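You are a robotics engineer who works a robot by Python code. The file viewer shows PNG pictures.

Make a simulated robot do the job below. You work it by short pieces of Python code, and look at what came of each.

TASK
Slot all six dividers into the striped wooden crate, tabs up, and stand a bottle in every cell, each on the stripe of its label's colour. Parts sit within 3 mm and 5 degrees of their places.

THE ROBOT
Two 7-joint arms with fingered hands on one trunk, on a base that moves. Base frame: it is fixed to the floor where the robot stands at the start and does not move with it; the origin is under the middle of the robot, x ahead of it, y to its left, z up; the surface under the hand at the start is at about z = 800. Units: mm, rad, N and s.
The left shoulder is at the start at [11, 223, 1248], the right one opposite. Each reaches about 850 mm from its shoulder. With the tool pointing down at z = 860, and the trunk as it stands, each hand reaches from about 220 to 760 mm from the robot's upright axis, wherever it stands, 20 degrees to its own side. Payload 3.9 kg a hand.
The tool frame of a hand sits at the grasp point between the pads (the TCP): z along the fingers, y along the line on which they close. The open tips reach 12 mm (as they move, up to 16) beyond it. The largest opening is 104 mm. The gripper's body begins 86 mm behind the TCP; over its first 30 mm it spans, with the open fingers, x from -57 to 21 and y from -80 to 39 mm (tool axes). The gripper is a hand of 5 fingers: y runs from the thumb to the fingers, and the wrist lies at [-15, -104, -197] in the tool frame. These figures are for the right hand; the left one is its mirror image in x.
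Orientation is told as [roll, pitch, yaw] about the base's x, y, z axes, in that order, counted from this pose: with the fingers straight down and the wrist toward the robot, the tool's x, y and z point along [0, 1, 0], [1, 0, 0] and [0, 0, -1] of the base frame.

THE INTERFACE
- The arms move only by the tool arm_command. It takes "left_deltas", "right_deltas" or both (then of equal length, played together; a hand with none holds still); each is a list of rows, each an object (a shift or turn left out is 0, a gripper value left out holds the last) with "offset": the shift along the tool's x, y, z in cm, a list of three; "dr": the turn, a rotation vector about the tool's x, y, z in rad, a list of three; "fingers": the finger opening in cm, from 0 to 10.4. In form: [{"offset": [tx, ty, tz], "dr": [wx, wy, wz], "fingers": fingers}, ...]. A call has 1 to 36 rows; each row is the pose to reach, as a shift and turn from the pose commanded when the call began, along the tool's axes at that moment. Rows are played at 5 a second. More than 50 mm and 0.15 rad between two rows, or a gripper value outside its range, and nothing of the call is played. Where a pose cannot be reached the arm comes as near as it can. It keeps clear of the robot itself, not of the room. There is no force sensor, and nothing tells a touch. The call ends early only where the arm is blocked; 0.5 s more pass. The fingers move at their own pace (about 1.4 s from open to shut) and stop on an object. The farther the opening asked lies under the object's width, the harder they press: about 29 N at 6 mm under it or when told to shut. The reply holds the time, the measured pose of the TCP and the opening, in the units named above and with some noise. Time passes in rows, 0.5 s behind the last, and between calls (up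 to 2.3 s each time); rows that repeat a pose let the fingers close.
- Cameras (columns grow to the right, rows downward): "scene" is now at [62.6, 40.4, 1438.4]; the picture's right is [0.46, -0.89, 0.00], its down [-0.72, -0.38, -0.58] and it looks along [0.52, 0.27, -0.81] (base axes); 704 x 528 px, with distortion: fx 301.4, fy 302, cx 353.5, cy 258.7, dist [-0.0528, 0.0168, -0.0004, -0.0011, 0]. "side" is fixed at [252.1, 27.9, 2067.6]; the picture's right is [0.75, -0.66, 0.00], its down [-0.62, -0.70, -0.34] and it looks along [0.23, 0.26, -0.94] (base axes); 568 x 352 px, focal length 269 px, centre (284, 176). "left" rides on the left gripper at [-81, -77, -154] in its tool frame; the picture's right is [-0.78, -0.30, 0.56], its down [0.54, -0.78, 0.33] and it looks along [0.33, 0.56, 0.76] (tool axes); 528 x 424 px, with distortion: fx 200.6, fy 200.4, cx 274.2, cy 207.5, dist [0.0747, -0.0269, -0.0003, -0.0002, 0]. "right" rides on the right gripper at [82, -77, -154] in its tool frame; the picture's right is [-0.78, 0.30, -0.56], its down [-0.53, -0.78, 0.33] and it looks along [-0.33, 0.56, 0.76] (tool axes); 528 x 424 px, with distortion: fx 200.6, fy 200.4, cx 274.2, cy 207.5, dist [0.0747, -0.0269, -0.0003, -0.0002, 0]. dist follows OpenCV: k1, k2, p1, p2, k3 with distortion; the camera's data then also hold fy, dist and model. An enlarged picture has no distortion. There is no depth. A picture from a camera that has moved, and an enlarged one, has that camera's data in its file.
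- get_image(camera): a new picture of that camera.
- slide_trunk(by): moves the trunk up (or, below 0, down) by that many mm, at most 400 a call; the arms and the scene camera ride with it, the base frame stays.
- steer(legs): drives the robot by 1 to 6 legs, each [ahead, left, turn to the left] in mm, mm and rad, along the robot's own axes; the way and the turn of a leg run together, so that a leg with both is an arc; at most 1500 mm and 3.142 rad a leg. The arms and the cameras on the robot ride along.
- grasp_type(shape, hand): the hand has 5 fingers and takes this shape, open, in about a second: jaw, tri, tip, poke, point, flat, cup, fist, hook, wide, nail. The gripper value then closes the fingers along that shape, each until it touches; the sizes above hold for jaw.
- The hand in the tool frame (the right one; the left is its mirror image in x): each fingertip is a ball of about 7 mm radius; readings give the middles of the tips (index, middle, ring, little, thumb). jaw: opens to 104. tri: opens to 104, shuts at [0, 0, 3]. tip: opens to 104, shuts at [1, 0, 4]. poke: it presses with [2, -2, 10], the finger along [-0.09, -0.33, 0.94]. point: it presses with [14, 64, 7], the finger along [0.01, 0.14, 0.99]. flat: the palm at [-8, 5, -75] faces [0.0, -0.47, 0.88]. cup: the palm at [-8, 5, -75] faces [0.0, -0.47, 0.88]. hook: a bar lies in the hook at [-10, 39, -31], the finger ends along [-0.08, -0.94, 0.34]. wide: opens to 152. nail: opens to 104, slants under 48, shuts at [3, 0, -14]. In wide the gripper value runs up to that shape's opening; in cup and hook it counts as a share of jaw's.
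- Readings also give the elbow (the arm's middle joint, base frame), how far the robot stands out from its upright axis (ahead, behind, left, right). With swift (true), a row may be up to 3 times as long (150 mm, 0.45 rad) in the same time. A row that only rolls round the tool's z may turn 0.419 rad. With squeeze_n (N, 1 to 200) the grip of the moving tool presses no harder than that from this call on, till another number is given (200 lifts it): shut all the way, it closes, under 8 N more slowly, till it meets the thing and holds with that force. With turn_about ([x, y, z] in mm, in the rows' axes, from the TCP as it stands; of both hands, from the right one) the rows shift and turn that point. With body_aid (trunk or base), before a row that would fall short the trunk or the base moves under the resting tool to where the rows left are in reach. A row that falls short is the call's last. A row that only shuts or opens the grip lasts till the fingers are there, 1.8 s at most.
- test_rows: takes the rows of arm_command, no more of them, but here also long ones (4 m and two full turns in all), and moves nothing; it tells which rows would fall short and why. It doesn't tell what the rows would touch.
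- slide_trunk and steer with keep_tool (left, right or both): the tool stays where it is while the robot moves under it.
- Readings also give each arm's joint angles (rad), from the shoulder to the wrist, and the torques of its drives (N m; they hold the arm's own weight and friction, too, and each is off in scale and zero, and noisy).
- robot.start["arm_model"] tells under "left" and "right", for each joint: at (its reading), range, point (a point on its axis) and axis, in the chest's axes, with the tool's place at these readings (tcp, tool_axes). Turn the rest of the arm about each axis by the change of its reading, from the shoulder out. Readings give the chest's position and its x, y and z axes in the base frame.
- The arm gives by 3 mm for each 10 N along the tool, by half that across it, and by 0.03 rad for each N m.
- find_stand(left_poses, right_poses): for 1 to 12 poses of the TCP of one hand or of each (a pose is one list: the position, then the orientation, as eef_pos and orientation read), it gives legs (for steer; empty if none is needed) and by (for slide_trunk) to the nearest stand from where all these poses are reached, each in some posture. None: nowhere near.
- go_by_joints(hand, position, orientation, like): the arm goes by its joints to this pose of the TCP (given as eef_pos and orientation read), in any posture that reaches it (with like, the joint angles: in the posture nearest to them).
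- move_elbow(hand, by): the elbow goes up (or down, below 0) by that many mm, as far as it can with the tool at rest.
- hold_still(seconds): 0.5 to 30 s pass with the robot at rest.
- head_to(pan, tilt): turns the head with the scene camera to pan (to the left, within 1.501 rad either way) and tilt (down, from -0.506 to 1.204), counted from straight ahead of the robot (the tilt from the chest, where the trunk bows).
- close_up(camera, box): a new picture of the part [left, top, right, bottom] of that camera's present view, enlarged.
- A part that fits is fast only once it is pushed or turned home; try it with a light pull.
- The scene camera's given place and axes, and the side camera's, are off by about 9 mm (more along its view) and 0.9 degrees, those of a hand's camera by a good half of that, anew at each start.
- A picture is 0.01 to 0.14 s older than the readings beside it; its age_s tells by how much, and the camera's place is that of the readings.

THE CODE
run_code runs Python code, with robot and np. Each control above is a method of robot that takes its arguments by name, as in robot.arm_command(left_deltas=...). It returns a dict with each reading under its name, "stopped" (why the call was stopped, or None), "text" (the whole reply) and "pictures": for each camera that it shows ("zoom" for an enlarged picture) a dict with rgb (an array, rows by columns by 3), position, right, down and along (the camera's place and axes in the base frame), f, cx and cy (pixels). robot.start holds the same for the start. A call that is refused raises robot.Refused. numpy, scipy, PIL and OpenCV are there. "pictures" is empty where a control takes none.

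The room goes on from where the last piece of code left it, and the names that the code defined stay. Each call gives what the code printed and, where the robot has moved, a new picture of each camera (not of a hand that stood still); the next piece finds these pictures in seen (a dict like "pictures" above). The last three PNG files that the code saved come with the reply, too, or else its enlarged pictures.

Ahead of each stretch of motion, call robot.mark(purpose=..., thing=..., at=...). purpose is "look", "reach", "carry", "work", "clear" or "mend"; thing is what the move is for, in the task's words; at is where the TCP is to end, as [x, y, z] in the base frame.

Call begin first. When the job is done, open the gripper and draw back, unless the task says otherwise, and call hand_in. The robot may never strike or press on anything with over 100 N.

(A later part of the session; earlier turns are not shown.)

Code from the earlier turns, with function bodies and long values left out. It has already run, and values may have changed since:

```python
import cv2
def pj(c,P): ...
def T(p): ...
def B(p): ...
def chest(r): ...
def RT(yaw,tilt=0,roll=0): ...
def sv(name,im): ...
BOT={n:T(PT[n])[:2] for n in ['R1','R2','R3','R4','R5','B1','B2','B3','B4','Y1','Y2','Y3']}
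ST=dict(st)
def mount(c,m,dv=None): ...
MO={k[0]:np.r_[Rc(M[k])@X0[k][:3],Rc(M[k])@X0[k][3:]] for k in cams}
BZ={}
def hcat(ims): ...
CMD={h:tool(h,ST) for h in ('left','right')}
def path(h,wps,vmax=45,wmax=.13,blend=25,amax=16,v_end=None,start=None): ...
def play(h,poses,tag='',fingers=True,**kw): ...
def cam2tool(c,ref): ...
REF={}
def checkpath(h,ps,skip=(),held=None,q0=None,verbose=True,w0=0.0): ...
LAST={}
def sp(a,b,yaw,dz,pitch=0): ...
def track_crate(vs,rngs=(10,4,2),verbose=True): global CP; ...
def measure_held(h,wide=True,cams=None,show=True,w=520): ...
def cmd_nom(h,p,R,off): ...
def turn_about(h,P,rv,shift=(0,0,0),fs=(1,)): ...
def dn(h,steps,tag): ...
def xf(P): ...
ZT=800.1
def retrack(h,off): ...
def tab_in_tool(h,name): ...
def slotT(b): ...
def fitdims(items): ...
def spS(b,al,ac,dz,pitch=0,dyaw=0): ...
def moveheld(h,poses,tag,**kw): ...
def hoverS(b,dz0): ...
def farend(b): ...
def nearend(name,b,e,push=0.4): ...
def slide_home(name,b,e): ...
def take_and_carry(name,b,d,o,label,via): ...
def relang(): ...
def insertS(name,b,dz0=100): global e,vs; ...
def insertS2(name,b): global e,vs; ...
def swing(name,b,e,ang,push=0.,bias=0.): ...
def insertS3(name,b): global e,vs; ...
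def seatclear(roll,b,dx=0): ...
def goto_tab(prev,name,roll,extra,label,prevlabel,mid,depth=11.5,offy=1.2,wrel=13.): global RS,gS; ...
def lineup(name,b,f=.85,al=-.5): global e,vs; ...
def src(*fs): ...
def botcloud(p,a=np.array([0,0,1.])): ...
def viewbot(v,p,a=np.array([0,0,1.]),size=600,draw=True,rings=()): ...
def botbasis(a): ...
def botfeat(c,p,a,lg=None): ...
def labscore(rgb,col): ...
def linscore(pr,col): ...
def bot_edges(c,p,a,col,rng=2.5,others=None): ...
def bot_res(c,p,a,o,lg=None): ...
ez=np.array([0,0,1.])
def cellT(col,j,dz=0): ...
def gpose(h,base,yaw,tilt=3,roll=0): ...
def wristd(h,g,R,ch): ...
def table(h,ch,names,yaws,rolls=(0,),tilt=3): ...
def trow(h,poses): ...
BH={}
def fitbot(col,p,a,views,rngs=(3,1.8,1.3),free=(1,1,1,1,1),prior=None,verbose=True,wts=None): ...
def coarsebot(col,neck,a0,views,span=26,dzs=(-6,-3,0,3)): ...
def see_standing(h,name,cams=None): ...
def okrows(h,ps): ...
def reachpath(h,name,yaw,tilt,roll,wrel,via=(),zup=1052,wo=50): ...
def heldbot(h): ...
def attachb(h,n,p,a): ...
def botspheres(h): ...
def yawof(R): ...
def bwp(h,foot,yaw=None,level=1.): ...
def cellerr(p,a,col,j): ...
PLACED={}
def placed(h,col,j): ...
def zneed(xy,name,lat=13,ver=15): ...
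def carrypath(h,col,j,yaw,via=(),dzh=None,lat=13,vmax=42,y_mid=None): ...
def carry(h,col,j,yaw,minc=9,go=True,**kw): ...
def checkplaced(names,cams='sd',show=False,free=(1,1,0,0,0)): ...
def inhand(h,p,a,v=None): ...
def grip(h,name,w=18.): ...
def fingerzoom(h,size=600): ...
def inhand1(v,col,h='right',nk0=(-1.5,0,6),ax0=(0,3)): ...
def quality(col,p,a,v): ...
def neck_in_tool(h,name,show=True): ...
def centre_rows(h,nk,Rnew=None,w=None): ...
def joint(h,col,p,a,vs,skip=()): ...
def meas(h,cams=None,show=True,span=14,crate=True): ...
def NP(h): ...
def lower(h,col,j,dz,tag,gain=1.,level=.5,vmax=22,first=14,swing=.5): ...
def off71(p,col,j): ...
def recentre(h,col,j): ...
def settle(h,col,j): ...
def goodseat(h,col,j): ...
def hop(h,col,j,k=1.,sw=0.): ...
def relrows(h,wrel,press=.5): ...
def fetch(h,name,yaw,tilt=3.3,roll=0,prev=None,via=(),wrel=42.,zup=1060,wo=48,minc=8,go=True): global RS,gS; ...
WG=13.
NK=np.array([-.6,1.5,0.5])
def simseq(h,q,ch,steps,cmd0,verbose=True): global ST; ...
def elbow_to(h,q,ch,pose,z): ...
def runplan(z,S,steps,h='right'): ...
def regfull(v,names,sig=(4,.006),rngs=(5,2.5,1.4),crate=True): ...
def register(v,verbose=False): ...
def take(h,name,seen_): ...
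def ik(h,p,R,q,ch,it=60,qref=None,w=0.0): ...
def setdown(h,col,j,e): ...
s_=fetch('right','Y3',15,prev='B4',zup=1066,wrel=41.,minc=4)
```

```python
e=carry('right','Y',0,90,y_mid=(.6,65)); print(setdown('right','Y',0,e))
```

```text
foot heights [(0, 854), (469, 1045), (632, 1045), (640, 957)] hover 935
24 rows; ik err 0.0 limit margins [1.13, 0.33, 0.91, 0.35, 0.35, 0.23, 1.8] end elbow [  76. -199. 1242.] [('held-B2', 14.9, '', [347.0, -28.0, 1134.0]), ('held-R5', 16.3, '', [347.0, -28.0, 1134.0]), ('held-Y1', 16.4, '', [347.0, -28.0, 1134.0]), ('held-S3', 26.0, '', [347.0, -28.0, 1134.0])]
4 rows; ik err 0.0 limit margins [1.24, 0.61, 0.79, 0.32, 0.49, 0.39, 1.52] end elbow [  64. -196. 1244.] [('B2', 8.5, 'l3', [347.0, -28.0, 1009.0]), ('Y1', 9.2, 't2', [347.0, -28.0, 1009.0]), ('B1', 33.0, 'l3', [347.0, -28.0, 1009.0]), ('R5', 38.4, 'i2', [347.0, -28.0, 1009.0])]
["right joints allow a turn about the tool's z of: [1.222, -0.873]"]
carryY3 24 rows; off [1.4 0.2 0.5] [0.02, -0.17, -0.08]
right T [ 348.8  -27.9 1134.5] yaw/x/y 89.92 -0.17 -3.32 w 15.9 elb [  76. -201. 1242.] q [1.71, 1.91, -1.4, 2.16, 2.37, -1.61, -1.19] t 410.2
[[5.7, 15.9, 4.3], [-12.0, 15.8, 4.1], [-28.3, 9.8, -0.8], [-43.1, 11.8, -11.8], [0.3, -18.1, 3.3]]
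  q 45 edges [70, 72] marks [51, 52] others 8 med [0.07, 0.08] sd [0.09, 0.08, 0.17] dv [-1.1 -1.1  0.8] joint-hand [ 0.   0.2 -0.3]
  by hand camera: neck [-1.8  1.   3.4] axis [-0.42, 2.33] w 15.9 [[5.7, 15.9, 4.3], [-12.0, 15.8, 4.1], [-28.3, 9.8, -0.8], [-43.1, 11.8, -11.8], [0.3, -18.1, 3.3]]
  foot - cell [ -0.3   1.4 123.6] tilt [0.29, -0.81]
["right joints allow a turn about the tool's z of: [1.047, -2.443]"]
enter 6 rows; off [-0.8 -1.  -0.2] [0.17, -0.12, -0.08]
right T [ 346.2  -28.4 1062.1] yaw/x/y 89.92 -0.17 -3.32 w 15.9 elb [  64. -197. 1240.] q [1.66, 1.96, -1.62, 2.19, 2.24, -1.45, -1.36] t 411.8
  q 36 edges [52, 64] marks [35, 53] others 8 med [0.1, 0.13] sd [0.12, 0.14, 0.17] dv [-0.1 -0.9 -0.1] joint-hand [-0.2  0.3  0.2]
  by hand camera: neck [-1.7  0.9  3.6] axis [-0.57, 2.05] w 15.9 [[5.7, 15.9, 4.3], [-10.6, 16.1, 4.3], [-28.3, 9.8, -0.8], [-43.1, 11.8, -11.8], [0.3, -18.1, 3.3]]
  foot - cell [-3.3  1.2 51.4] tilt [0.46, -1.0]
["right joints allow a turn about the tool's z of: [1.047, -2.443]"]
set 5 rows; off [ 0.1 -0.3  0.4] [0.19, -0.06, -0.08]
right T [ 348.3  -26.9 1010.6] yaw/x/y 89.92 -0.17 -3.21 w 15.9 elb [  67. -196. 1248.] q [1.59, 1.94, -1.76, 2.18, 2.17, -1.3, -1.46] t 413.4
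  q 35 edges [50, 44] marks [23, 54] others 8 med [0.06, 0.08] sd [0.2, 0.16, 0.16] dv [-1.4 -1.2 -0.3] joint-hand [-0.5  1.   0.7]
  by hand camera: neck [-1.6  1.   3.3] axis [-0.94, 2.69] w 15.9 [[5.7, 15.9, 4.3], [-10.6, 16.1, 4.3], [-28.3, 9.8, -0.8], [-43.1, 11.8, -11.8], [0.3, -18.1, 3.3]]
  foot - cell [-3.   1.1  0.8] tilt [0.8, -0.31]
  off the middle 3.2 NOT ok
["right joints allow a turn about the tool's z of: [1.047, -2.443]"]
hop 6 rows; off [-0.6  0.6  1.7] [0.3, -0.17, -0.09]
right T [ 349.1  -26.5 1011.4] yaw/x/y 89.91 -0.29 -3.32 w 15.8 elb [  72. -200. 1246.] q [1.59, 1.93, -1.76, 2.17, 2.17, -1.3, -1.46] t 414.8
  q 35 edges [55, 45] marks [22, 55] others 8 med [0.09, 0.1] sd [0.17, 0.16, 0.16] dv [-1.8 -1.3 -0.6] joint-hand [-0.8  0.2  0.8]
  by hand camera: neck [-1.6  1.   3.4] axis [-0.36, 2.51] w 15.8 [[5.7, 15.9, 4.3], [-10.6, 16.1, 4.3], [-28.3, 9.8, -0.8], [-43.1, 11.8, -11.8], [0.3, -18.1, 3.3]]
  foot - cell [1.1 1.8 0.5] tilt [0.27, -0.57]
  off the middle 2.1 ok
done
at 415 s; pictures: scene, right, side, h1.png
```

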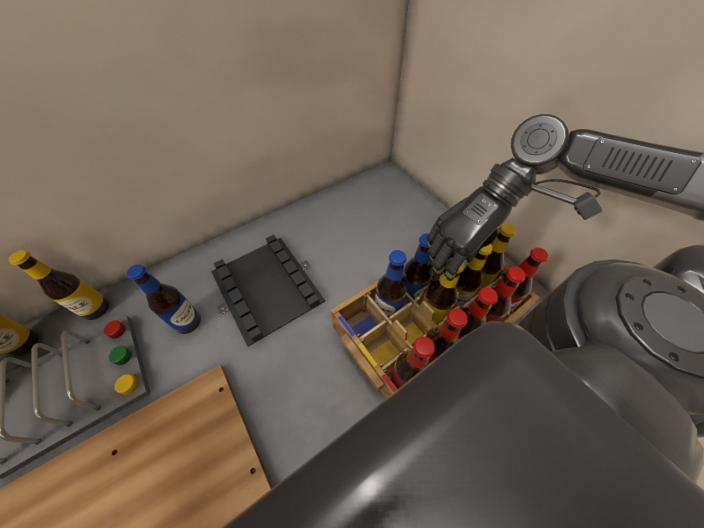

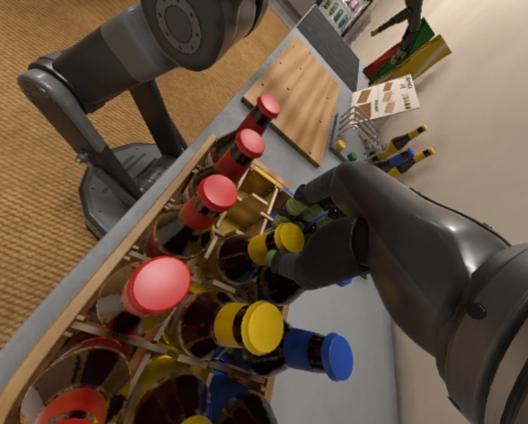

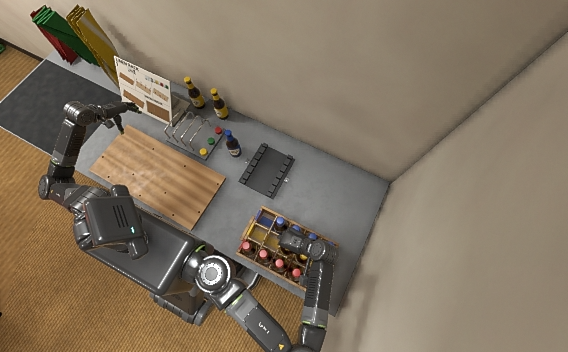

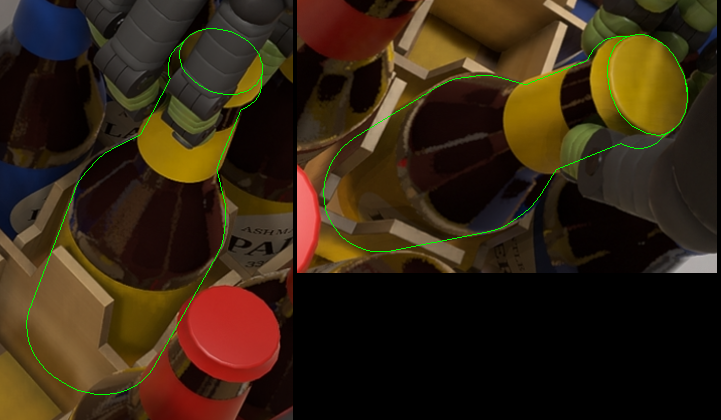

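```python
h='right'; rel=relrows(h,39.); g0=T(rel[-1][0]); park=np.array([385,-140,1150.])
ps=path(h,[(np.r_[g0[:2],1068],rel[-1][1],39),(park,RT(50,3,0),50)],start=(rel[-1][0],rel[-1][1],39),blend=20,vmax=40)
q,best,e_=checkpath(h,ps,('Y3',)); ok=okrows(h,rel+ps)
if ok and e_<1 and min(v[0] for v in best.values())>5:
    robot.mark(purpose='clear',thing='yellow-label bottle',at=B(park).round().tolist())
    play(h,rel,'release'); BH.pop(h,None); play(h,ps,'park')
    checkplaced(list(PLACED),'sdr')
Ll=[('Y4',35,3.3,0,'Y',1,-90,{'via':[(700,545),(430,330),(352,180)]}),('Y5',35,3.3,0,'Y',2,-90,{'via':[(740,690),(400,330),(352,200)]}),('B5',-30,3.3,0,'B',2,-90)]
_=simseq('left',np.array(ST['left_joint angles']),chest(ST),Ll,CMD['left'])
```

```text
9 rows; ik err 0.0 limit margins [1.29, 0.54, 0.86, 0.31, 0.6, 0.53, 1.58] end elbow [  40. -190. 1242.] [('Y1', 18.8, 't2', [349.0, -25.0, 1024.0]), ('B2', 21.6, 'l3', [349.0, -25.0, 1024.0]), ('B1', 35.5, 'l3', [349.0, -25.0, 1024.0]), ('R5', 46.4, 'i3', [349.0, -25.0, 1024.0])]
["right joints allow a turn about the tool's z of: [1.047, -2.443]"]
release 2 rows; off [-0.   0.3 -0.6] [-0.07, -0.11, -0.1]
right T [ 348.9  -25.1 1008.4] yaw/x/y 89.91 -0.46 -2.46 w 37.6 elb [  70. -197. 1247.] q [1.58, 1.93, -1.75, 2.19, 2.16, -1.29, -1.45] t 416.9
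["right joints allow a turn about the tool's z of: [4.014, -1.047]"]
park 9 rows; off [-1.5  1.3 -1.2] [-0.18, -0.0, 0.1]
right T [ 383.5 -138.7 1148.8] yaw/x/y 50.10 -0.11 -2.86 w 47.8 elb [  43. -189. 1244.] q [1.67, 2.03, -1.32, 1.92, 2.21, -1.48, -0.9] t 419.2
crate [350.  -24.9] 0.38 moved [-0.   0.1] [(53, np.float64(0.13)), (56, np.float64(0.23))]
   R3 ('R', 1) off [ 2.1 -0.5  0.3] tilt 0.0 [('s200', 38, 0.15), ('d200', 19, 0.7), ('r200', 43, 0.51)]
   R1 ('R', 2) off [-0.9  0.9  0.3] tilt 0.0 [('s200', 45, 0.17), ('d200', 17, 0.37), ('r200', 43, 0.44)]
   Y1 ('Y', -1) off [-1.2 -1.   0.3] tilt 0.0 [('s200', 54, 0.12), ('d200', 32, 0.7), ('r200', 47, 0.25)]
   B3 ('B', -1) off [0.5 0.5 0.3] tilt 0.0 [('s200', 48, 0.11), ('d200', 30, 0.44), ('r200', 37, 0.22)]
   B2 ('B', 0) off [-1.2  0.3  0.3] tilt 0.0 [('s200', 54, 0.11), ('d200', 33, 0.54), ('r200', 36, 0.35)]
   B1 ('B', 1) off [ 1.  -0.5  0.3] tilt 0.0 [('s200', 56, 0.07), ('d200', 30, 0.55), ('r200', 32, 0.39)]
   R2 ('R', -2) off [0.  0.6 0.3] tilt 0.0 [('s200', 43, 0.09), ('d200', 35, 0.18), ('r200', 30, 0.76)]
   R4 ('R', -1) off [-1.5 -0.2  0.3] tilt 0.0 [('s200', 53, 0.18), ('d200', 36, 0.55), ('r200', 22, 0.2)]
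   R5 ('R', 0) off [-0.3  1.   0.3] tilt 0.0 [('s200', 43, 0.07), ('d200', 38, 0.91), ('r200', 37, 0.42)]
   Y2 ('Y', -2) off [-0.2 -0.9  0.3] tilt 0.0 [('s200', 51, 0.15), ('d200', 47, 0.35), ('r200', 49, 0.2)]
   B4 ('B', -2) off [ 0.7 -1.9  0.3] tilt 0.0 [('s200', 48, 0.12), ('d200', 0, 0), ('r200', 30, 0.21)]
   Y3 ('Y', 0) off [1.1 2.1 0.3] tilt 0.0 [('s200', 66, 0.12), ('d200', 38, 0.45), ('r200', 63, 0.25)]
Y4 Y 1 wd 567 ik 0 0 0 elb [ 448  656 1120] [ 460  449 1167] q [1.3, -0.3, -1.6, 1.7, 1.0, -1.0, 0.5] 
    reach [('wallB', 17.7, 'm1'), ('Y5', 76.2, 'r3')] carry [('held-Y3', 14.8, ''), ('held-R3', 15.0, '')] set [('Y3', 7.7, 'm2'), ('B1', 10.8, 'l3')] 26 [(0, 855), (23, 920), (146, 932), (227, 940), (492, 949), (661, 955), (783, 960), (795, 960)] hover 938
Y5 Y 2 wd 586 ik 0 12 0 elb [ 425  747 1193] [ 478  514 1171] q [1.3, -0.1, -1.6, 2.0, 1.0, -1.0, 0.5] 
    reach [('Y3', 12.4, 'm2'), ('wallB', 19.7, 'm1')] carry [('held-Y4', 14.5, ''), ('held-R1', 15.4, '')] set [('Y4', 10.1, 'm2'), ('B1', 32.1, 'l2')] 26 [(0, 855), (27, 921), (116, 924), (611, 944), (750, 950), (821, 953), (833, 953)] hover 931
B5 B 2 wd 419 ik 0 0 0 elb [ 410  763 1182] [ 482  534 1177] q [1.3, -0.0, -1.5, 1.8, 1.2, -1.0, 0.3] 
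    reach [('Y4', 14.4, 'm2'), ('B1', 35.5, 'l3')] carry [('held-Y5', 14.5, ''), ('held-B1', 15.0, '')] set [('B1', 10.4, 'm2'), ('Y5', 41.4, 'i2')] 15 [(0, 855), (391, 953), (403, 953)] hover 931
at 419 s; pictures: scene, right, side, 4000_zoom.png, 4001_zoom.png, 4002_zoom.png
```

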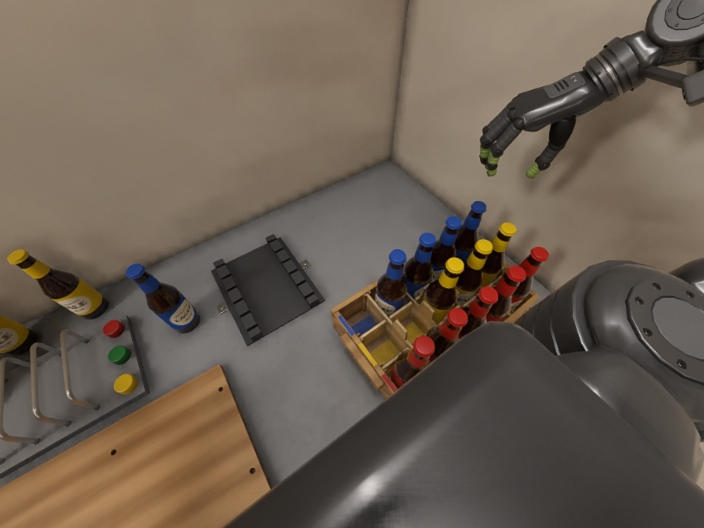

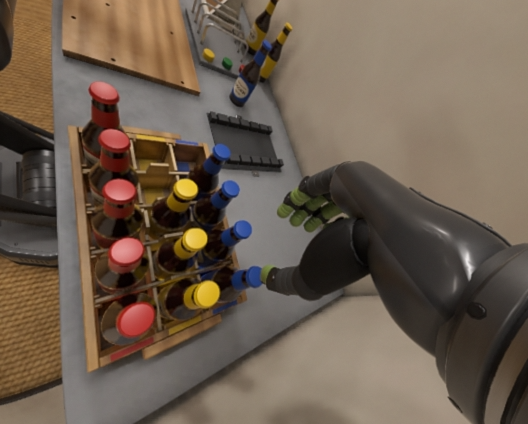

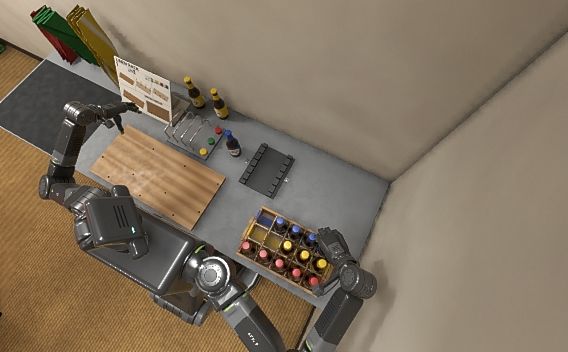

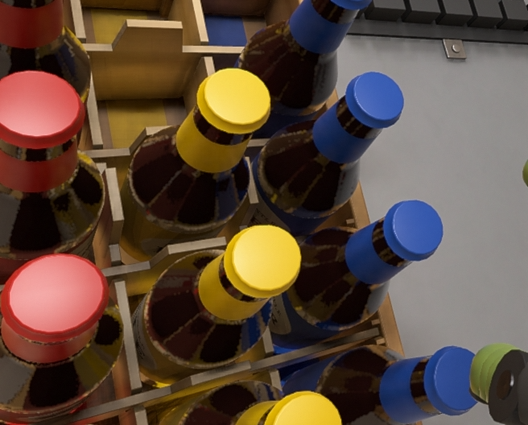

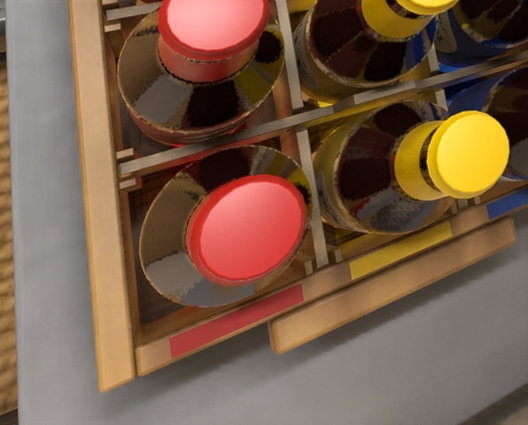

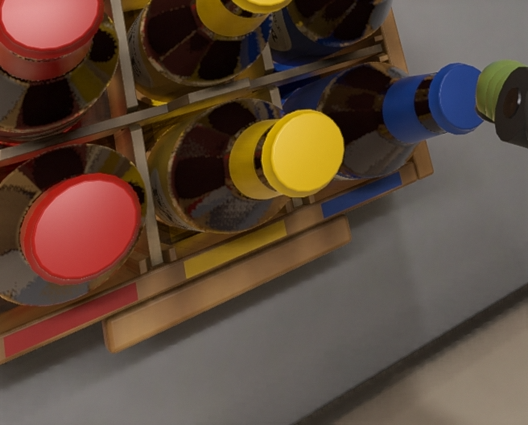

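```python
s_=fetch('left','Y4',35,via=[(np.array([720,680,1075.]),RT(25,3,0),60)],wo=50)
def tipview(h):
    z=robot.close_up(camera=h,box=[235,165,365,295] if h=='right' else [183,165,313,295])['pictures']['zoom']; c=mount(z,MO[h[0]]); pc,R_=cam2tool(LAST[h] if False else robot.get_image(camera=h)['pictures'][h],REF[h]); im=z['rgb'].copy()
    for t in ST[h+'_fingertips']:
        P=pc+R_@np.array(t); uv=pj(c,P); r=7*c['f']/((P-c['position'])@c['along']); cv2.circle(im,tuple((uv*8).round().astype(int)),int(r*8),(255,0,255),1,cv2.LINE_AA,3)
    return cv2.resize(im,None,fx=1.4,fy=1.4,interpolation=cv2.INTER_CUBIC)
if s_:
    print(ST['right_fingertips'],ST['left_fingertips']); sv('h2',hcat([tipview('right'),tipview('left')[:,::-1].copy()]))
```

```text
13 rows; ik err 0.0 limit margins [0.94, 0.75, 1.83, 0.51, 1.71, 0.35, 2.04] end elbow [ 448.  658. 1122.] [('Y4', 7.9, 'i3', [829.0, 611.0, 1012.0]), ('wallB', 17.3, 'm1', [829.0, 612.0, 998.0]), ('Y5', 76.6, 'l2', [829.0, 612.0, 998.0]), ('sign7', 83.4, 'r3', [669.0, 716.0, 1069.0])]
["left joints allow a turn about the tool's z of: [1.571, -0.698]"]
toY4 13 rows; off [-2.5 -2.5  0.8] [-0.03, -0.05, 0.15]
left T [826.8 609.2 998.3] yaw/x/y 35.15 -0.06 -3.32 w 50.6 elb [ 444.  657. 1112.] q [1.08, 0.34, -0.7, 1.07, 0.22, -1.46, 0.96] t 423.1
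  neck in tool [-0.2  3.4  1.6] foot [831.6 613.2 799.6] tilt [-0.12, -0.11] [('l201', 50, 0.06)] q 39
[[5.8, 31.7, 4.2], [-11.2, 32.1, 4.2], [-27.5, 33.0, 0.0], [-42.7, 34.1, -11.9], [-0.4, -32.2, 3.5]] [[-6.1, 32.3, 3.6], [11.1, 32.1, 3.6], [26.9, 33.1, -0.4], [42.8, 35.4, -12.7], [0.3, -32.8, 3.1]]
at 423 s; pictures: scene, left, side, h1.png, h2.png
```

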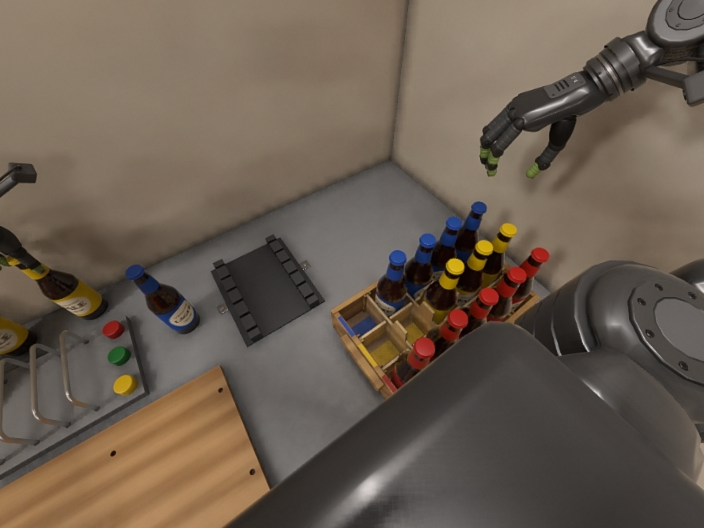

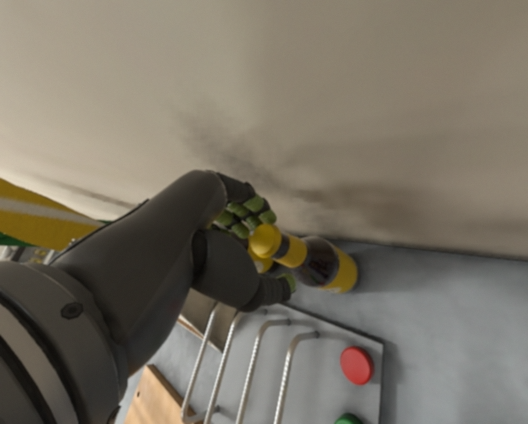

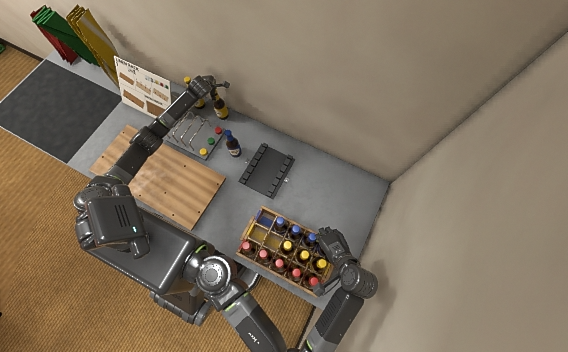

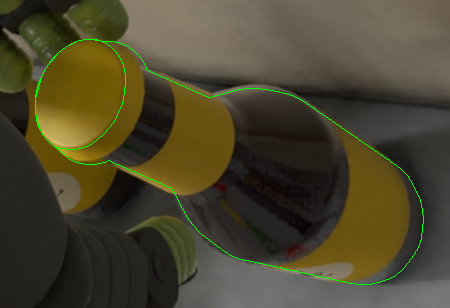

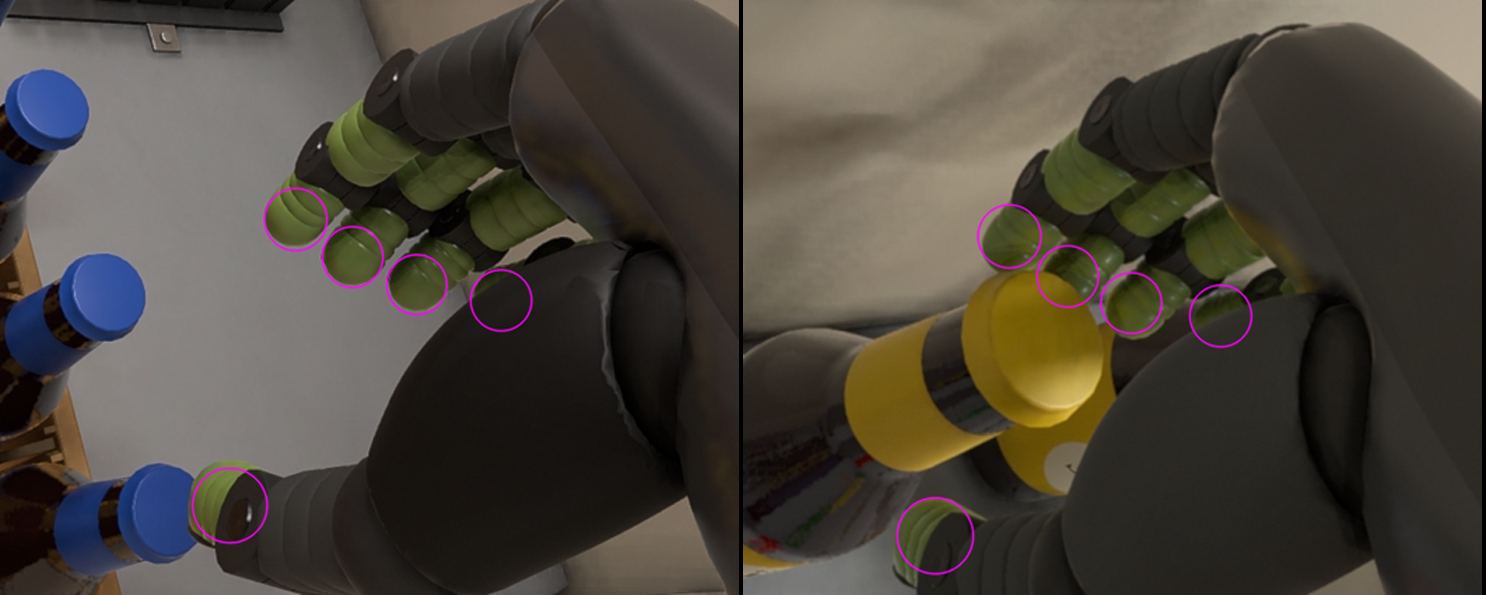

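```python
def NP(h): return NK if h=='right' else np.array([1.5,.1,1.1])
def take(h,name,seen_):
    nk,p,a=seen_; sg=np.array([1 if h=='right' else -1,1,1])
    for it in range(4):
        d=(nk-NP(h))*sg
        if -1.25<d[0]<(1.5 if h=='right' else 1.1) and abs(d[1])<2.5 and abs(d[2])<3: break
        if it==3: return False
        pc_,R_=CMD[h]; play(h,[(pc_+R_@(nk-NP(h))*(.7 if it==0 else .55),R_,None)],'centre',fingers=False); nk,p,a=neck_in_tool(h,name,False)
    play(h,[(CMD[h][0].copy(),CMD[h][1],WG)],'close'); attachb(h,name,B([*BOT[name],BZ.get(name,ZT)])-[0,0,1],ez)
    nk,p,a=neck_in_tool(h,name,False); F=np.array(ST[h+'_fingertips']); print('  ',ST[h+'_grip_width'],F.tolist())
    return abs(F[0,1]-F[1,1])<3.6 and 14.5<ST[h+'_grip_width']<21.5 and -3<((nk-NP(h))*sg)[0]<2.1
print(take('left','Y4',s_)); sv('h2',tipview('left'))
e=carry('left','Y',1,-90,via=[(690,572),(432,340),(352,185)],y_mid=(.62,-60),go=False)
```

```text
["left joints allow a turn about the tool's z of: [1.571, -0.698]"]
centre 1 rows; off [-2.6  0.3  0.7] [-0.15, 0.01, 0.26]
left T [829.3 612.3 998. ] yaw/x/y 35.26 -0.11 -3.21 w 50.6 elb [ 449.  656. 1116.] q [1.09, 0.33, -0.7, 1.05, 0.22, -1.45, 0.95] t 423.7
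  neck in tool [0.6 0.5 1.8] foot [831.2 611.6 800.4] tilt [-0.11, 0.03] [('l202', 51, 0.07)] q 39
["left joints allow a turn about the tool's z of: [1.571, -0.698]"]
close 1 rows; off [-2.2 -0.2  1.1] [-0.13, -0.12, 0.2]
left T [829.7 611.8 998.4] yaw/x/y 35.20 -0.17 -3.32 w 16.6 elb [ 449.  656. 1116.] q [1.09, 0.33, -0.7, 1.05, 0.22, -1.45, 0.95] t 425.3
  neck in tool [1.  0.1 1.5] foot [829.9 612.4 800.4] tilt [-0.01, -0.16] [('l203', 53, 0.06)] q 38
   16.6 [[-5.0, 17.8, 4.1], [10.0, 16.8, 4.0], [27.0, 9.8, -0.2], [43.0, 12.0, -11.7], [-0.1, -17.1, 2.7]]
True
foot heights [(0, 854), (19, 920), (146, 927), (493, 944), (667, 953), (794, 960), (806, 960)] hover 938
28 rows; ik err 0.0 limit margins [1.38, 0.06, 1.26, 0.11, 1.55, 0.06, 2.07] end elbow [ 468.  433. 1244.] [('held-Y3', 14.8, '', [348.0, 45.0, 1136.0]), ('held-R3', 15.0, '', [348.0, 45.0, 1136.0]), ('held-B1', 17.9, '', [348.0, 45.0, 1136.0]), ('wallB', 21.7, 'm1', [832.0, 612.0, 1009.0])]
4 rows; ik err 0.0 limit margins [1.43, 0.07, 1.0, 0.8, 1.59, 0.8, 2.53] end elbow [ 468.  441. 1201.] [('Y3', 4.2, 'm2', [348.0, 45.0, 1008.0]), ('B1', 10.6, 'l3', [348.0, 45.0, 1008.0]), ('B2', 27.9, 'l3', [348.0, 45.0, 1008.0]), ('R3', 37.4, 'i2', [348.0, 45.0, 1008.0])]
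not moved
at 425 s; pictures: scene, left, side, h2.png
```

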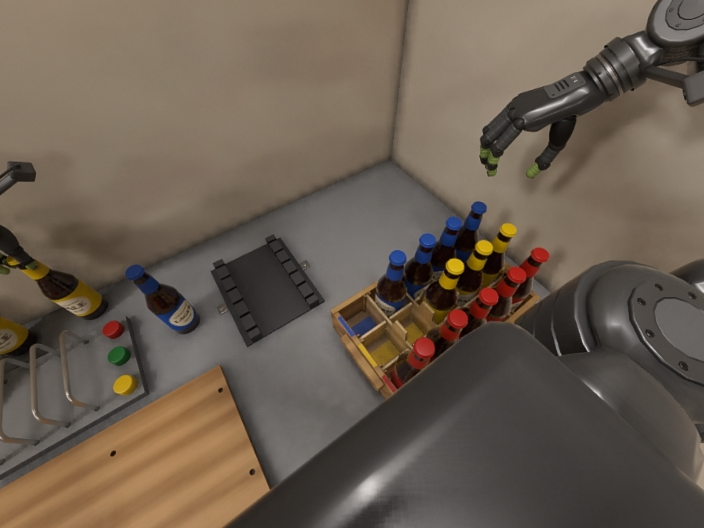

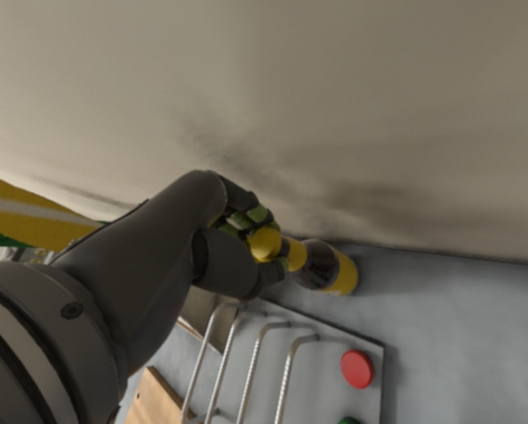

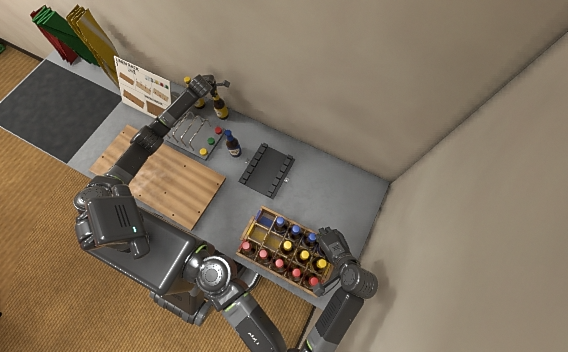

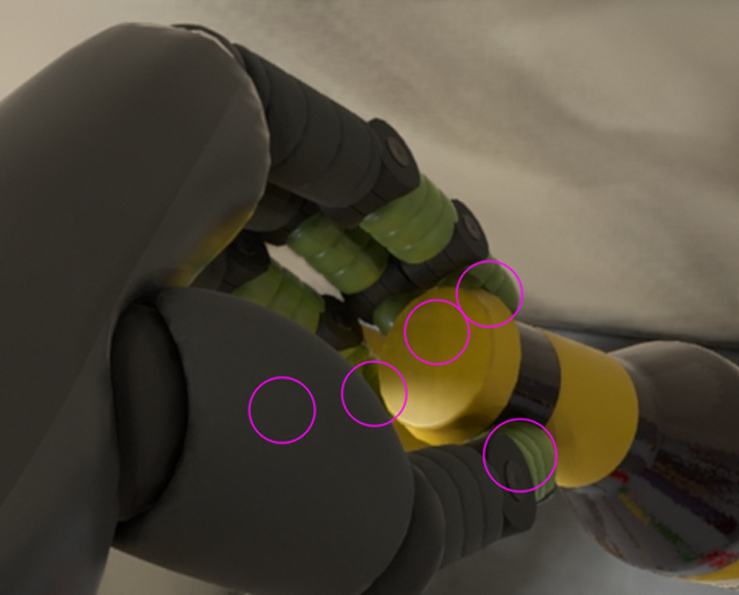

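```python
p,a=heldbot('left'); CMD['left']=(CMD['left'][0]+B([-1.8,-.8,.6]),CMD['left'][1]); attachb('left','Y4',p,a)
e=carry('left','Y',1,-88,via=[(690,572),(440,335),(352,185)],y_mid=(.62,-62))
```

```text
foot heights [(0, 854), (19, 921), (146, 927), (490, 944), (664, 953), (791, 960), (803, 960)] hover 938
28 rows; ik err 0.0 limit margins [1.42, 0.06, 1.27, 0.14, 1.61, 0.06, 2.07] end elbow [ 468.  432. 1241.] [('held-Y3', 14.8, '', [348.0, 47.0, 1137.0]), ('held-R3', 15.0, '', [348.0, 47.0, 1137.0]), ('held-B1', 17.9, '', [348.0, 47.0, 1137.0]), ('wallB', 23.5, 'm1', [830.0, 611.0, 1009.0])]
4 rows; ik err 0.0 limit margins [1.44, 0.06, 1.0, 0.78, 1.63, 0.77, 2.48] end elbow [ 467.  442. 1198.] [('Y3', 7.0, 'm2', [348.0, 47.0, 1009.0]), ('B1', 9.4, 'l3', [348.0, 47.0, 1009.0]), ('B2', 30.0, 'l3', [348.0, 47.0, 1009.0]), ('R3', 37.9, 'i2', [348.0, 47.0, 1009.0])]
["left joints allow a turn about the tool's z of: [0.873, -0.524]"]
carryY4 28 rows; off [-2.5 -0.6  0.9] [-0.08, 0.11, 0.07]
left T [ 345.5   46.6 1137.9] yaw/x/y -87.93 -0.11 -3.38 w 15.8 elb [ 458.  453. 1351.] q [1.9, -0.28, -1.53, 1.7, 1.5, -0.85, 0.6] t 432.2
[[-7.1, 17.3, 4.3], [11.1, 15.5, 4.7], [27.0, 9.8, -0.2], [43.0, 12.0, -11.7], [0.2, -18.3, 2.8]]
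  q 44 edges [72, 62] marks [62, 47] others 8 med [0.11, 0.07] sd [0.08, 0.09, 0.24] dv [ 2.  -0.  -2.1] joint-hand [-0.3  0.1  0.1]
  by hand camera: neck [-0.   0.4  4.5] axis [0.2, 3.37] w 15.8 [[-7.1, 17.3, 4.3], [11.1, 15.5, 4.7], [27.0, 9.8, -0.2], [43.0, 12.0, -11.7], [0.2, -18.3, 2.8]]
  foot - cell [ -6.    0.4 127.7] tilt [0.2, -0.01]
at 432 s; pictures: scene, left, side, h1.png
```

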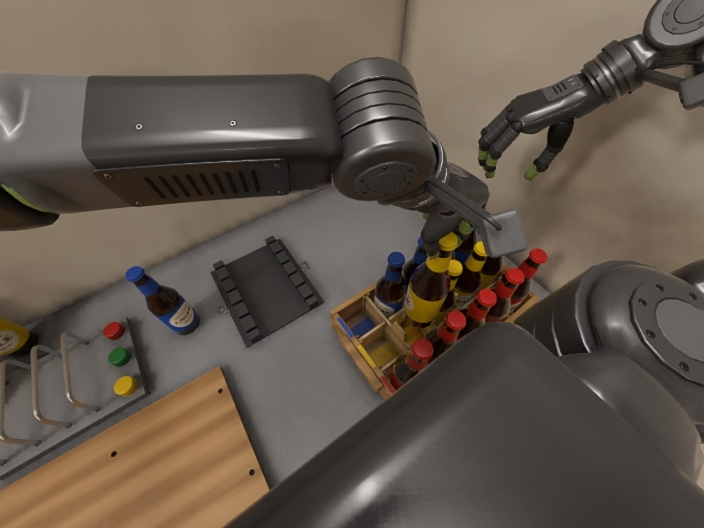

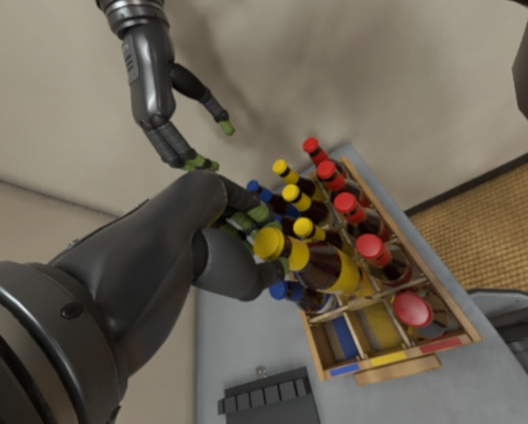

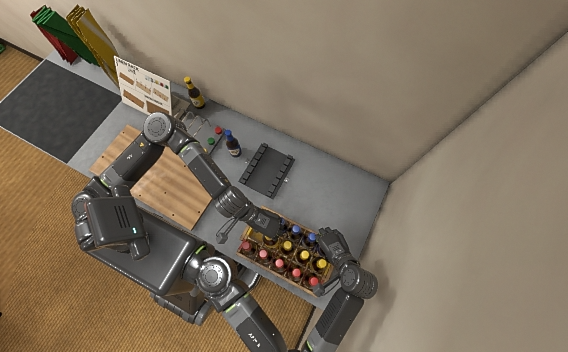

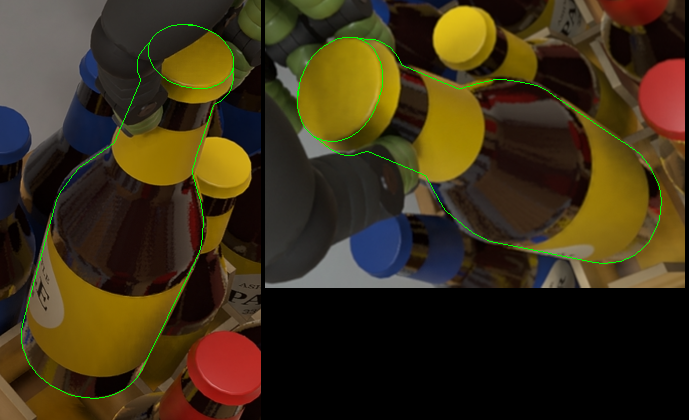

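```python
def setdown(h,col,j,e):
    if e is None: return 'not carried'
    if np.abs(e[:2]).max()>9 or meas.q<26 or meas.nk[2]>11.5: return 'hover'
    sw=.2 if meas.nk[2]>7.5 else .55
    lower(h,col,j,52,'enter',gain=.95 if np.abs(e[:2]).max()>3.5 else .8,swing=sw,level=.4,first=13,vmax=18); p,a=meas(h); e=cellerr(p,a,col,j); setdown.e=e
    if not(np.abs(e[:2]).max()<6.2 and abs(e[2]-52)<3.8 and meas.q>18): return 'enter'
    lower(h,col,j,-.8,'set',gain=.65,swing=sw,level=.3); p,a=meas(h); e=cellerr(p,a,col,j); setdown.e=e
    if goodseat(h,col,j): return 'done'
    return 'done' if meas.q>16 and e[2]<3 and hop(h,col,j,.7,.3) else 'set'
print(setdown('left','Y',1,e))
```

```text
["left joints allow a turn about the tool's z of: [0.873, -0.524]"]
enter 6 rows; off [0.4 1.4 0.4] [-0.08, 0.15, 0.07]
left T [ 353.7   48.3 1061.7] yaw/x/y -87.93 -0.11 -3.38 w 16.4 elb [ 473.  452. 1273.] q [1.64, -0.28, -1.61, 1.72, 1.24, -0.89, 0.61] t 434.0
  q 37 edges [63, 48] marks [63, 47] others 8 med [0.1, 0.11] sd [0.08, 0.13, 0.25] dv [ 0.4  0.3 -0.7] joint-hand [ 0.1  0.1 -0.2]
  by hand camera: neck [-0.4  0.3  4.2] axis [0.24, 2.57] w 16.4 [[-6.1, 16.8, 3.2], [11.7, 13.6, 4.6], [27.0, 9.8, -0.2], [43.0, 12.0, -11.7], [-1.1, -18.0, 2.3]]
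  foot - cell [ 1.7 -0.7 51.6] tilt [0.26, 0.81]
["left joints allow a turn about the tool's z of: [0.873, -0.524]"]
set 5 rows; off [0.5 1.1 0.9] [-0.25, 0.12, 0.08]
left T [ 352.3   47.  1009.7] yaw/x/y -87.92 -0.06 -3.44 w 15.9 elb [ 468.  450. 1193.] q [1.38, -0.28, -1.6, 1.71, 1.04, -0.99, 0.55] t 435.5
  q 36 edges [60, 32] marks [64, 46] others 8 med [0.11, 0.11] sd [0.13, 0.16, 0.27] dv [ 1.6  0.8 -0.7] joint-hand [0.3 0.1 0.1]
  by hand camera: neck [-0.4  0.2  3.8] axis [0.04, 3.14] w 15.9 [[-6.1, 16.8, 3.2], [11.7, 13.6, 4.6], [27.0, 9.8, -0.2], [43.0, 12.0, -11.7], [-1.1, -18.0, 2.3]]
  foot - cell [0.7 0.5 0.5] tilt [-0.04, 0.18]
  off the middle 0.9 ok
done
at 436 s; pictures: scene, left, side, h1.png
```

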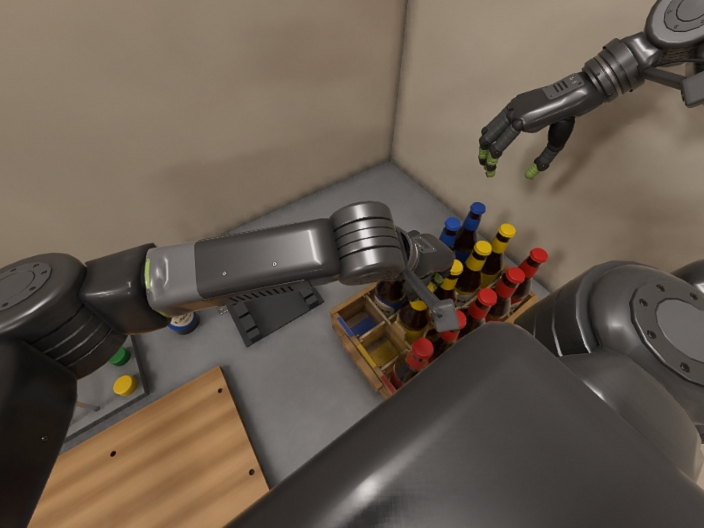

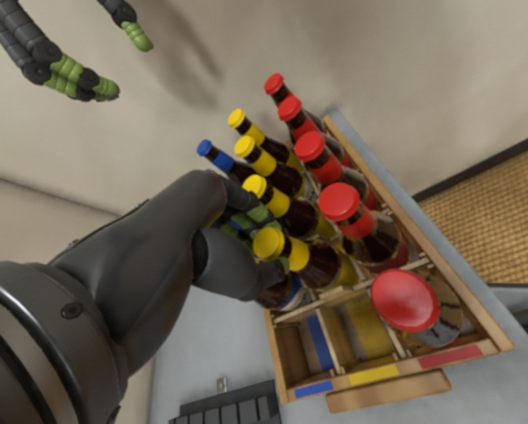

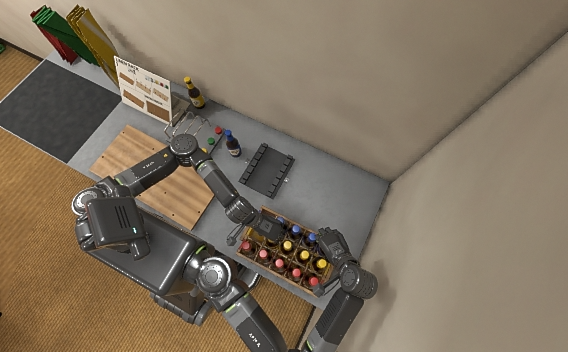

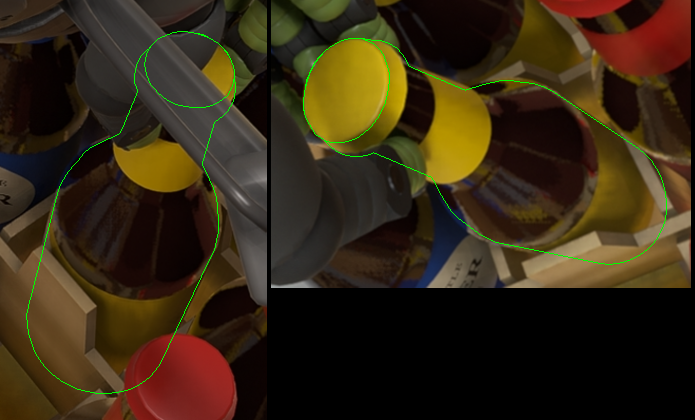

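```python
def NP(h): return NK if h=='right' else np.array([2.,.0,1.])
s_=fetch('left','Y5',35,prev='Y4',zup=1068,wrel=39.,minc=4,via=[(np.array([520,330,1085.]),RT(-52,3,0),48),(np.array([735,660,1085.]),RT(15,3,0),48)],go=False)
ps=reachpath('left','Y5',35,3.3,0,39.,[(np.array([520,330,1085.]),RT(-52,3,0),48),(np.array([735,660,1085.]),RT(15,3,0),48)],1068,48)[2]
q,best,e_=checkpath('left',ps,('Y4',),verbose=False); print({k:v for k,v in best.items() if k[:4] in('sign','wall','wire')})
```

```text
25 rows; ik err 0.0 limit margins [1.48, 0.11, 0.99, 0.32, 1.72, 0.74, 2.04] end elbow [ 427.  745. 1206.] [('Y4', 2.5, 't3', [352.0, 46.0, 1025.0]), ('Y5', 7.4, 't3', [830.0, 763.0, 1012.0]), ('Y3', 14.2, 'm2', [352.0, 46.0, 1025.0]), ('wallB', 17.6, 'm1', [831.0, 763.0, 998.0])]
not moved True 1.7893901522663216e-06 14.2 2.5
{'wallR': (329.2, 'm1', [352.0, 46.0, 1025.0]), 'wallB': (17.6, 'm1', [831.0, 763.0, 998.0]), 'wire': (149.8, 't3', [831.0, 763.0, 998.0]), 'wire2': (97.2, 't3', [831.0, 763.0, 998.0]), 'sign0': (169.1, 'r3', [831.0, 763.0, 998.0]), 'sign1': (142.1, 'r3', [831.0, 763.0, 998.0]), 'sign2': (115.9, 'r3', [831.0, 763.0, 998.0]), 'sign3': (90.9, 'r3', [831.0, 763.0, 998.0]), 'sign4': (68.5, 'r3', [831.0, 763.0, 998.0]), 'sign5': (51.1, 'l3', [831.0, 763.0, 998.0]), 'sign6': (36.1, 'l3', [831.0, 763.0, 998.0]), 'sign7': (38.8, 'l1', [831.0, 763.0, 998.0])}
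at 436 s; pictures: scene, side
```

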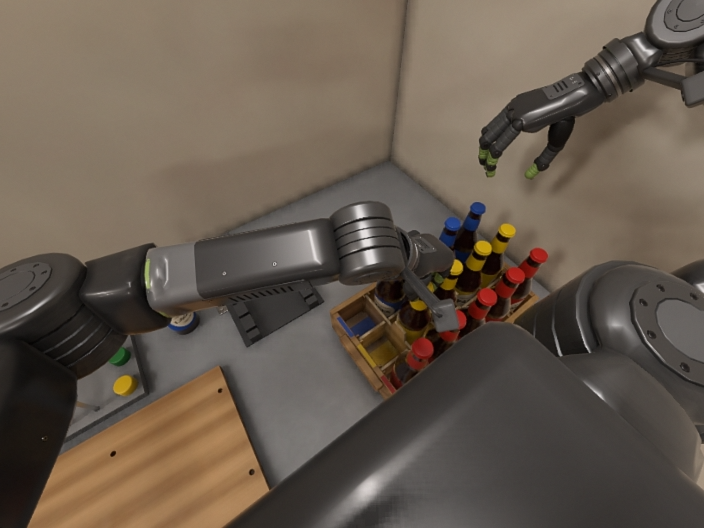

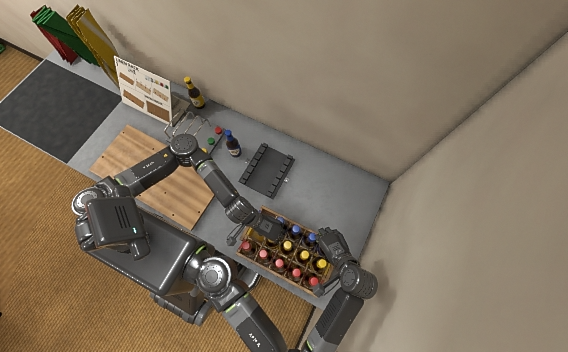

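```python
s_=fetch('left','Y5',35,prev='Y4',zup=1068,wrel=41.,minc=4,via=[(np.array([520,330,1085.]),RT(-52,3,0),48),(np.array([735,660,1085.]),RT(15,3,0),48)])
if s_:
    checkplaced(['Y4','Y3','B1','R3'],'sdr')
    if take('left','Y5',s_):
        e=carry('left','Y',2,-88,via=[(735,680),(470,370),(354,205)],y_mid=(.6,-62)); print(setdown('left','Y',2,e))
```

```text
25 rows; ik err 0.0 limit margins [1.48, 0.11, 0.99, 0.32, 1.72, 0.74, 2.04] end elbow [ 427.  745. 1206.] [('Y4', 3.4, 't3', [352.0, 46.0, 1025.0]), ('Y5', 7.4, 't3', [830.0, 763.0, 1012.0]), ('Y3', 13.8, 'm2', [352.0, 46.0, 1025.0]), ('wallB', 17.6, 'm1', [831.0, 763.0, 998.0])]
["left joints allow a turn about the tool's z of: [0.873, -0.524]"]
release 1 rows; off [-0.   1.1 -0. ] [-0.25, 0.12, 0.08]
left T [ 351.7   47.  1008.8] yaw/x/y -87.92 -0.06 -3.44 w 39.9 elb [ 467.  452. 1191.] q [1.38, -0.28, -1.61, 1.71, 1.04, -0.99, 0.55] t 436.9
["left joints allow a turn about the tool's z of: [1.047, -0.698]"]
toY5 25 rows; off [1.3 1.1 3.1] [0.05, -0.07, -0.13]
left T [ 832.1  763.9 1001.2] yaw/x/y 34.87 0.00 -3.38 w 47.0 elb [ 429.  753. 1216.] q [1.43, 0.67, -1.48, 0.88, 0.91, -1.04, 0.99] t 442.4
  neck in tool [ 1.5 -2.4  3.9] foot [831.6 763.9 799. ] tilt [-0.03, 0.04] [('l207', 55, 0.05)] q 45
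crate [350.  -24.9] 0.38 moved [ 0. -0.] [(48, np.float64(0.1)), (58, np.float64(0.24))]
   Y4 ('Y', 1) off [0.7 0.9 0.3] tilt 0.0 [('s208', 61, 0.13), ('d208', 42, 0.38), ('r208', 54, 0.34)]
   Y3 ('Y', 0) off [1.  2.1 0.3] tilt 0.0 [('s208', 59, 0.11), ('d208', 42, 0.75), ('r208', 64, 0.28)]
   B1 ('B', 1) off [ 1.  -0.5  0.3] tilt 0.0 [('s208', 59, 0.08), ('d208', 33, 0.56), ('r208', 32, 0.26)]
   R3 ('R', 1) off [ 2.2 -0.4  0.3] tilt 0.0 [('s208', 37, 0.12), ('d208', 17, 0.43), ('r208', 44, 0.46)]
["left joints allow a turn about the tool's z of: [1.047, -0.698]"]
close 1 rows; off [0.8 0.7 1.1] [0.05, -0.07, -0.13]
left T [831.6 763.5 999.2] yaw/x/y 34.87 0.00 -3.38 w 17.5 elb [ 429.  753. 1216.] q [1.43, 0.68, -1.48, 0.89, 0.91, -1.05, 0.99] t 444.8
  neck in tool [2.3 0.7 3.8] foot [828.1 764.6 800.6] tilt [0.44, 0.06] [('l209', 50, 0.05)] q 38
   17.5 [[-6.3, 16.8, 4.2], [12.8, 15.7, 4.2], [27.6, 9.4, 0.1], [43.7, 12.5, -11.5], [-0.2, -17.2, 2.7]]
foot heights [(0, 854), (31, 920), (126, 925), (534, 943), (736, 952), (812, 956), (824, 956)] hover 934
28 rows; ik err 0.0 limit margins [1.21, 0.3, 1.09, 0.19, 1.34, 0.74, 2.02] end elbow [ 486.  507. 1299.] [('held-Y4', 14.7, '', [347.0, 117.0, 1133.0]), ('held-R1', 16.4, '', [347.0, 117.0, 1133.0]), ('wallB', 24.2, 'm1', [831.0, 763.0, 1010.0]), ('held-wire2', 25.2, '', [802.0, 737.0, 1116.0])]
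4 rows; ik err 0.0 limit margins [1.26, 0.3, 0.88, 0.52, 1.51, 0.96, 2.29] end elbow [ 489.  507. 1257.] [('Y4', 7.3, 'm2', [347.0, 117.0, 1009.0]), ('B1', 31.5, 'l3', [347.0, 117.0, 1009.0]), ('R1', 40.8, 'i2', [347.0, 117.0, 1009.0]), ('R3', 48.6, 'i2', [347.0, 117.0, 1009.0])]
["left joints allow a turn about the tool's z of: [1.571, -0.873]"]
carryY5 28 rows; off [ 0.9  0.7 -0.5] [0.1, -0.28, 0.15]
left T [ 347.9  118.  1132.7] yaw/x/y -87.85 0.29 -3.21 w 17.0 elb [ 479.  519. 1342.] q [1.87, -0.08, -1.51, 1.96, 1.45, -0.9, 0.66] t 451.7
[[-6.0, 16.3, 4.9], [10.7, 15.5, 4.2], [27.6, 9.4, 0.1], [43.7, 12.5, -11.5], [0.4, -17.7, 3.0]]
  q 40 edges [67, 41] marks [55, 44] others 8 med [0.12, 0.1] sd [0.09, 0.1, 0.3] dv [ 2.7 -0.  -1.6] joint-hand [-0.4 -0.  -0.2]
  by hand camera: neck [ 3.  -0.2  4.9] axis [0.34, 2.7] w 17.0 [[-6.0, 16.3, 4.9], [10.7, 15.5, 4.2], [27.6, 9.4, 0.1], [43.7, 12.5, -11.5], [0.4, -17.7, 3.0]]
  foot - cell [ -0.1   1.2 122.7] tilt [0.05, 0.39]
["left joints allow a turn about the tool's z of: [1.571, -0.873]"]
enter 6 rows; off [-0.3  0.1  2.7] [0.03, -0.27, 0.21]
left T [ 346.8  115.7 1065.2] yaw/x/y -87.79 0.29 -3.21 w 16.6 elb [ 488.  507. 1282.] q [1.67, -0.11, -1.61, 1.98, 1.19, -0.91, 0.71] t 453.5
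  q 46 edges [66, 35] marks [52, 39] others 8 med [0.06, 0.07] sd [0.09, 0.1, 0.27] dv [ 1.9 -0.  -2.2] joint-hand [-0.1  0.   0.3]
  by hand camera: neck [ 1.9 -0.3  5. ] axis [0.75, 2.52] w 16.6 [[-6.0, 16.3, 4.9], [10.7, 15.5, 4.2], [27.6, 9.4, 0.1], [43.7, 12.5, -11.5], [-0.8, -17.5, 2.7]]
  foot - cell [-2.7 -3.2 53.4] tilt [0.47, 0.59]
["left joints allow a turn about the tool's z of: [1.571, -0.873]"]
set 5 rows; off [0.8 0.2 2.4] [-0.05, -0.27, 0.21]
left T [ 348.7  116.8 1010.7] yaw/x/y -87.79 0.34 -3.21 w 17.7 elb [ 482.  512. 1196.] q [1.41, -0.09, -1.62, 1.97, 1.01, -1.01, 0.64] t 454.9
  q 36 edges [59, 27] marks [53, 38] others 8 med [0.11, 0.05] sd [0.14, 0.15, 0.31] dv [ 0.3 -0.1 -2.1] joint-hand [-0.3 -0.2  0.8]
  by hand camera: neck [ 1.9 -0.3  4.4] axis [0.27, 2.59] w 17.7 [[-7.0, 15.0, 3.1], [10.5, 15.5, 3.0], [27.6, 9.4, 0.1], [43.7, 12.5, -11.5], [-0.8, -17.5, 2.7]]
  foot - cell [ 0.9 -2.   0.9] tilt [-0.06, 0.58]
  off the middle 2.0 ok
done
at 455 s; pictures: scene, left, side, h1.png
```

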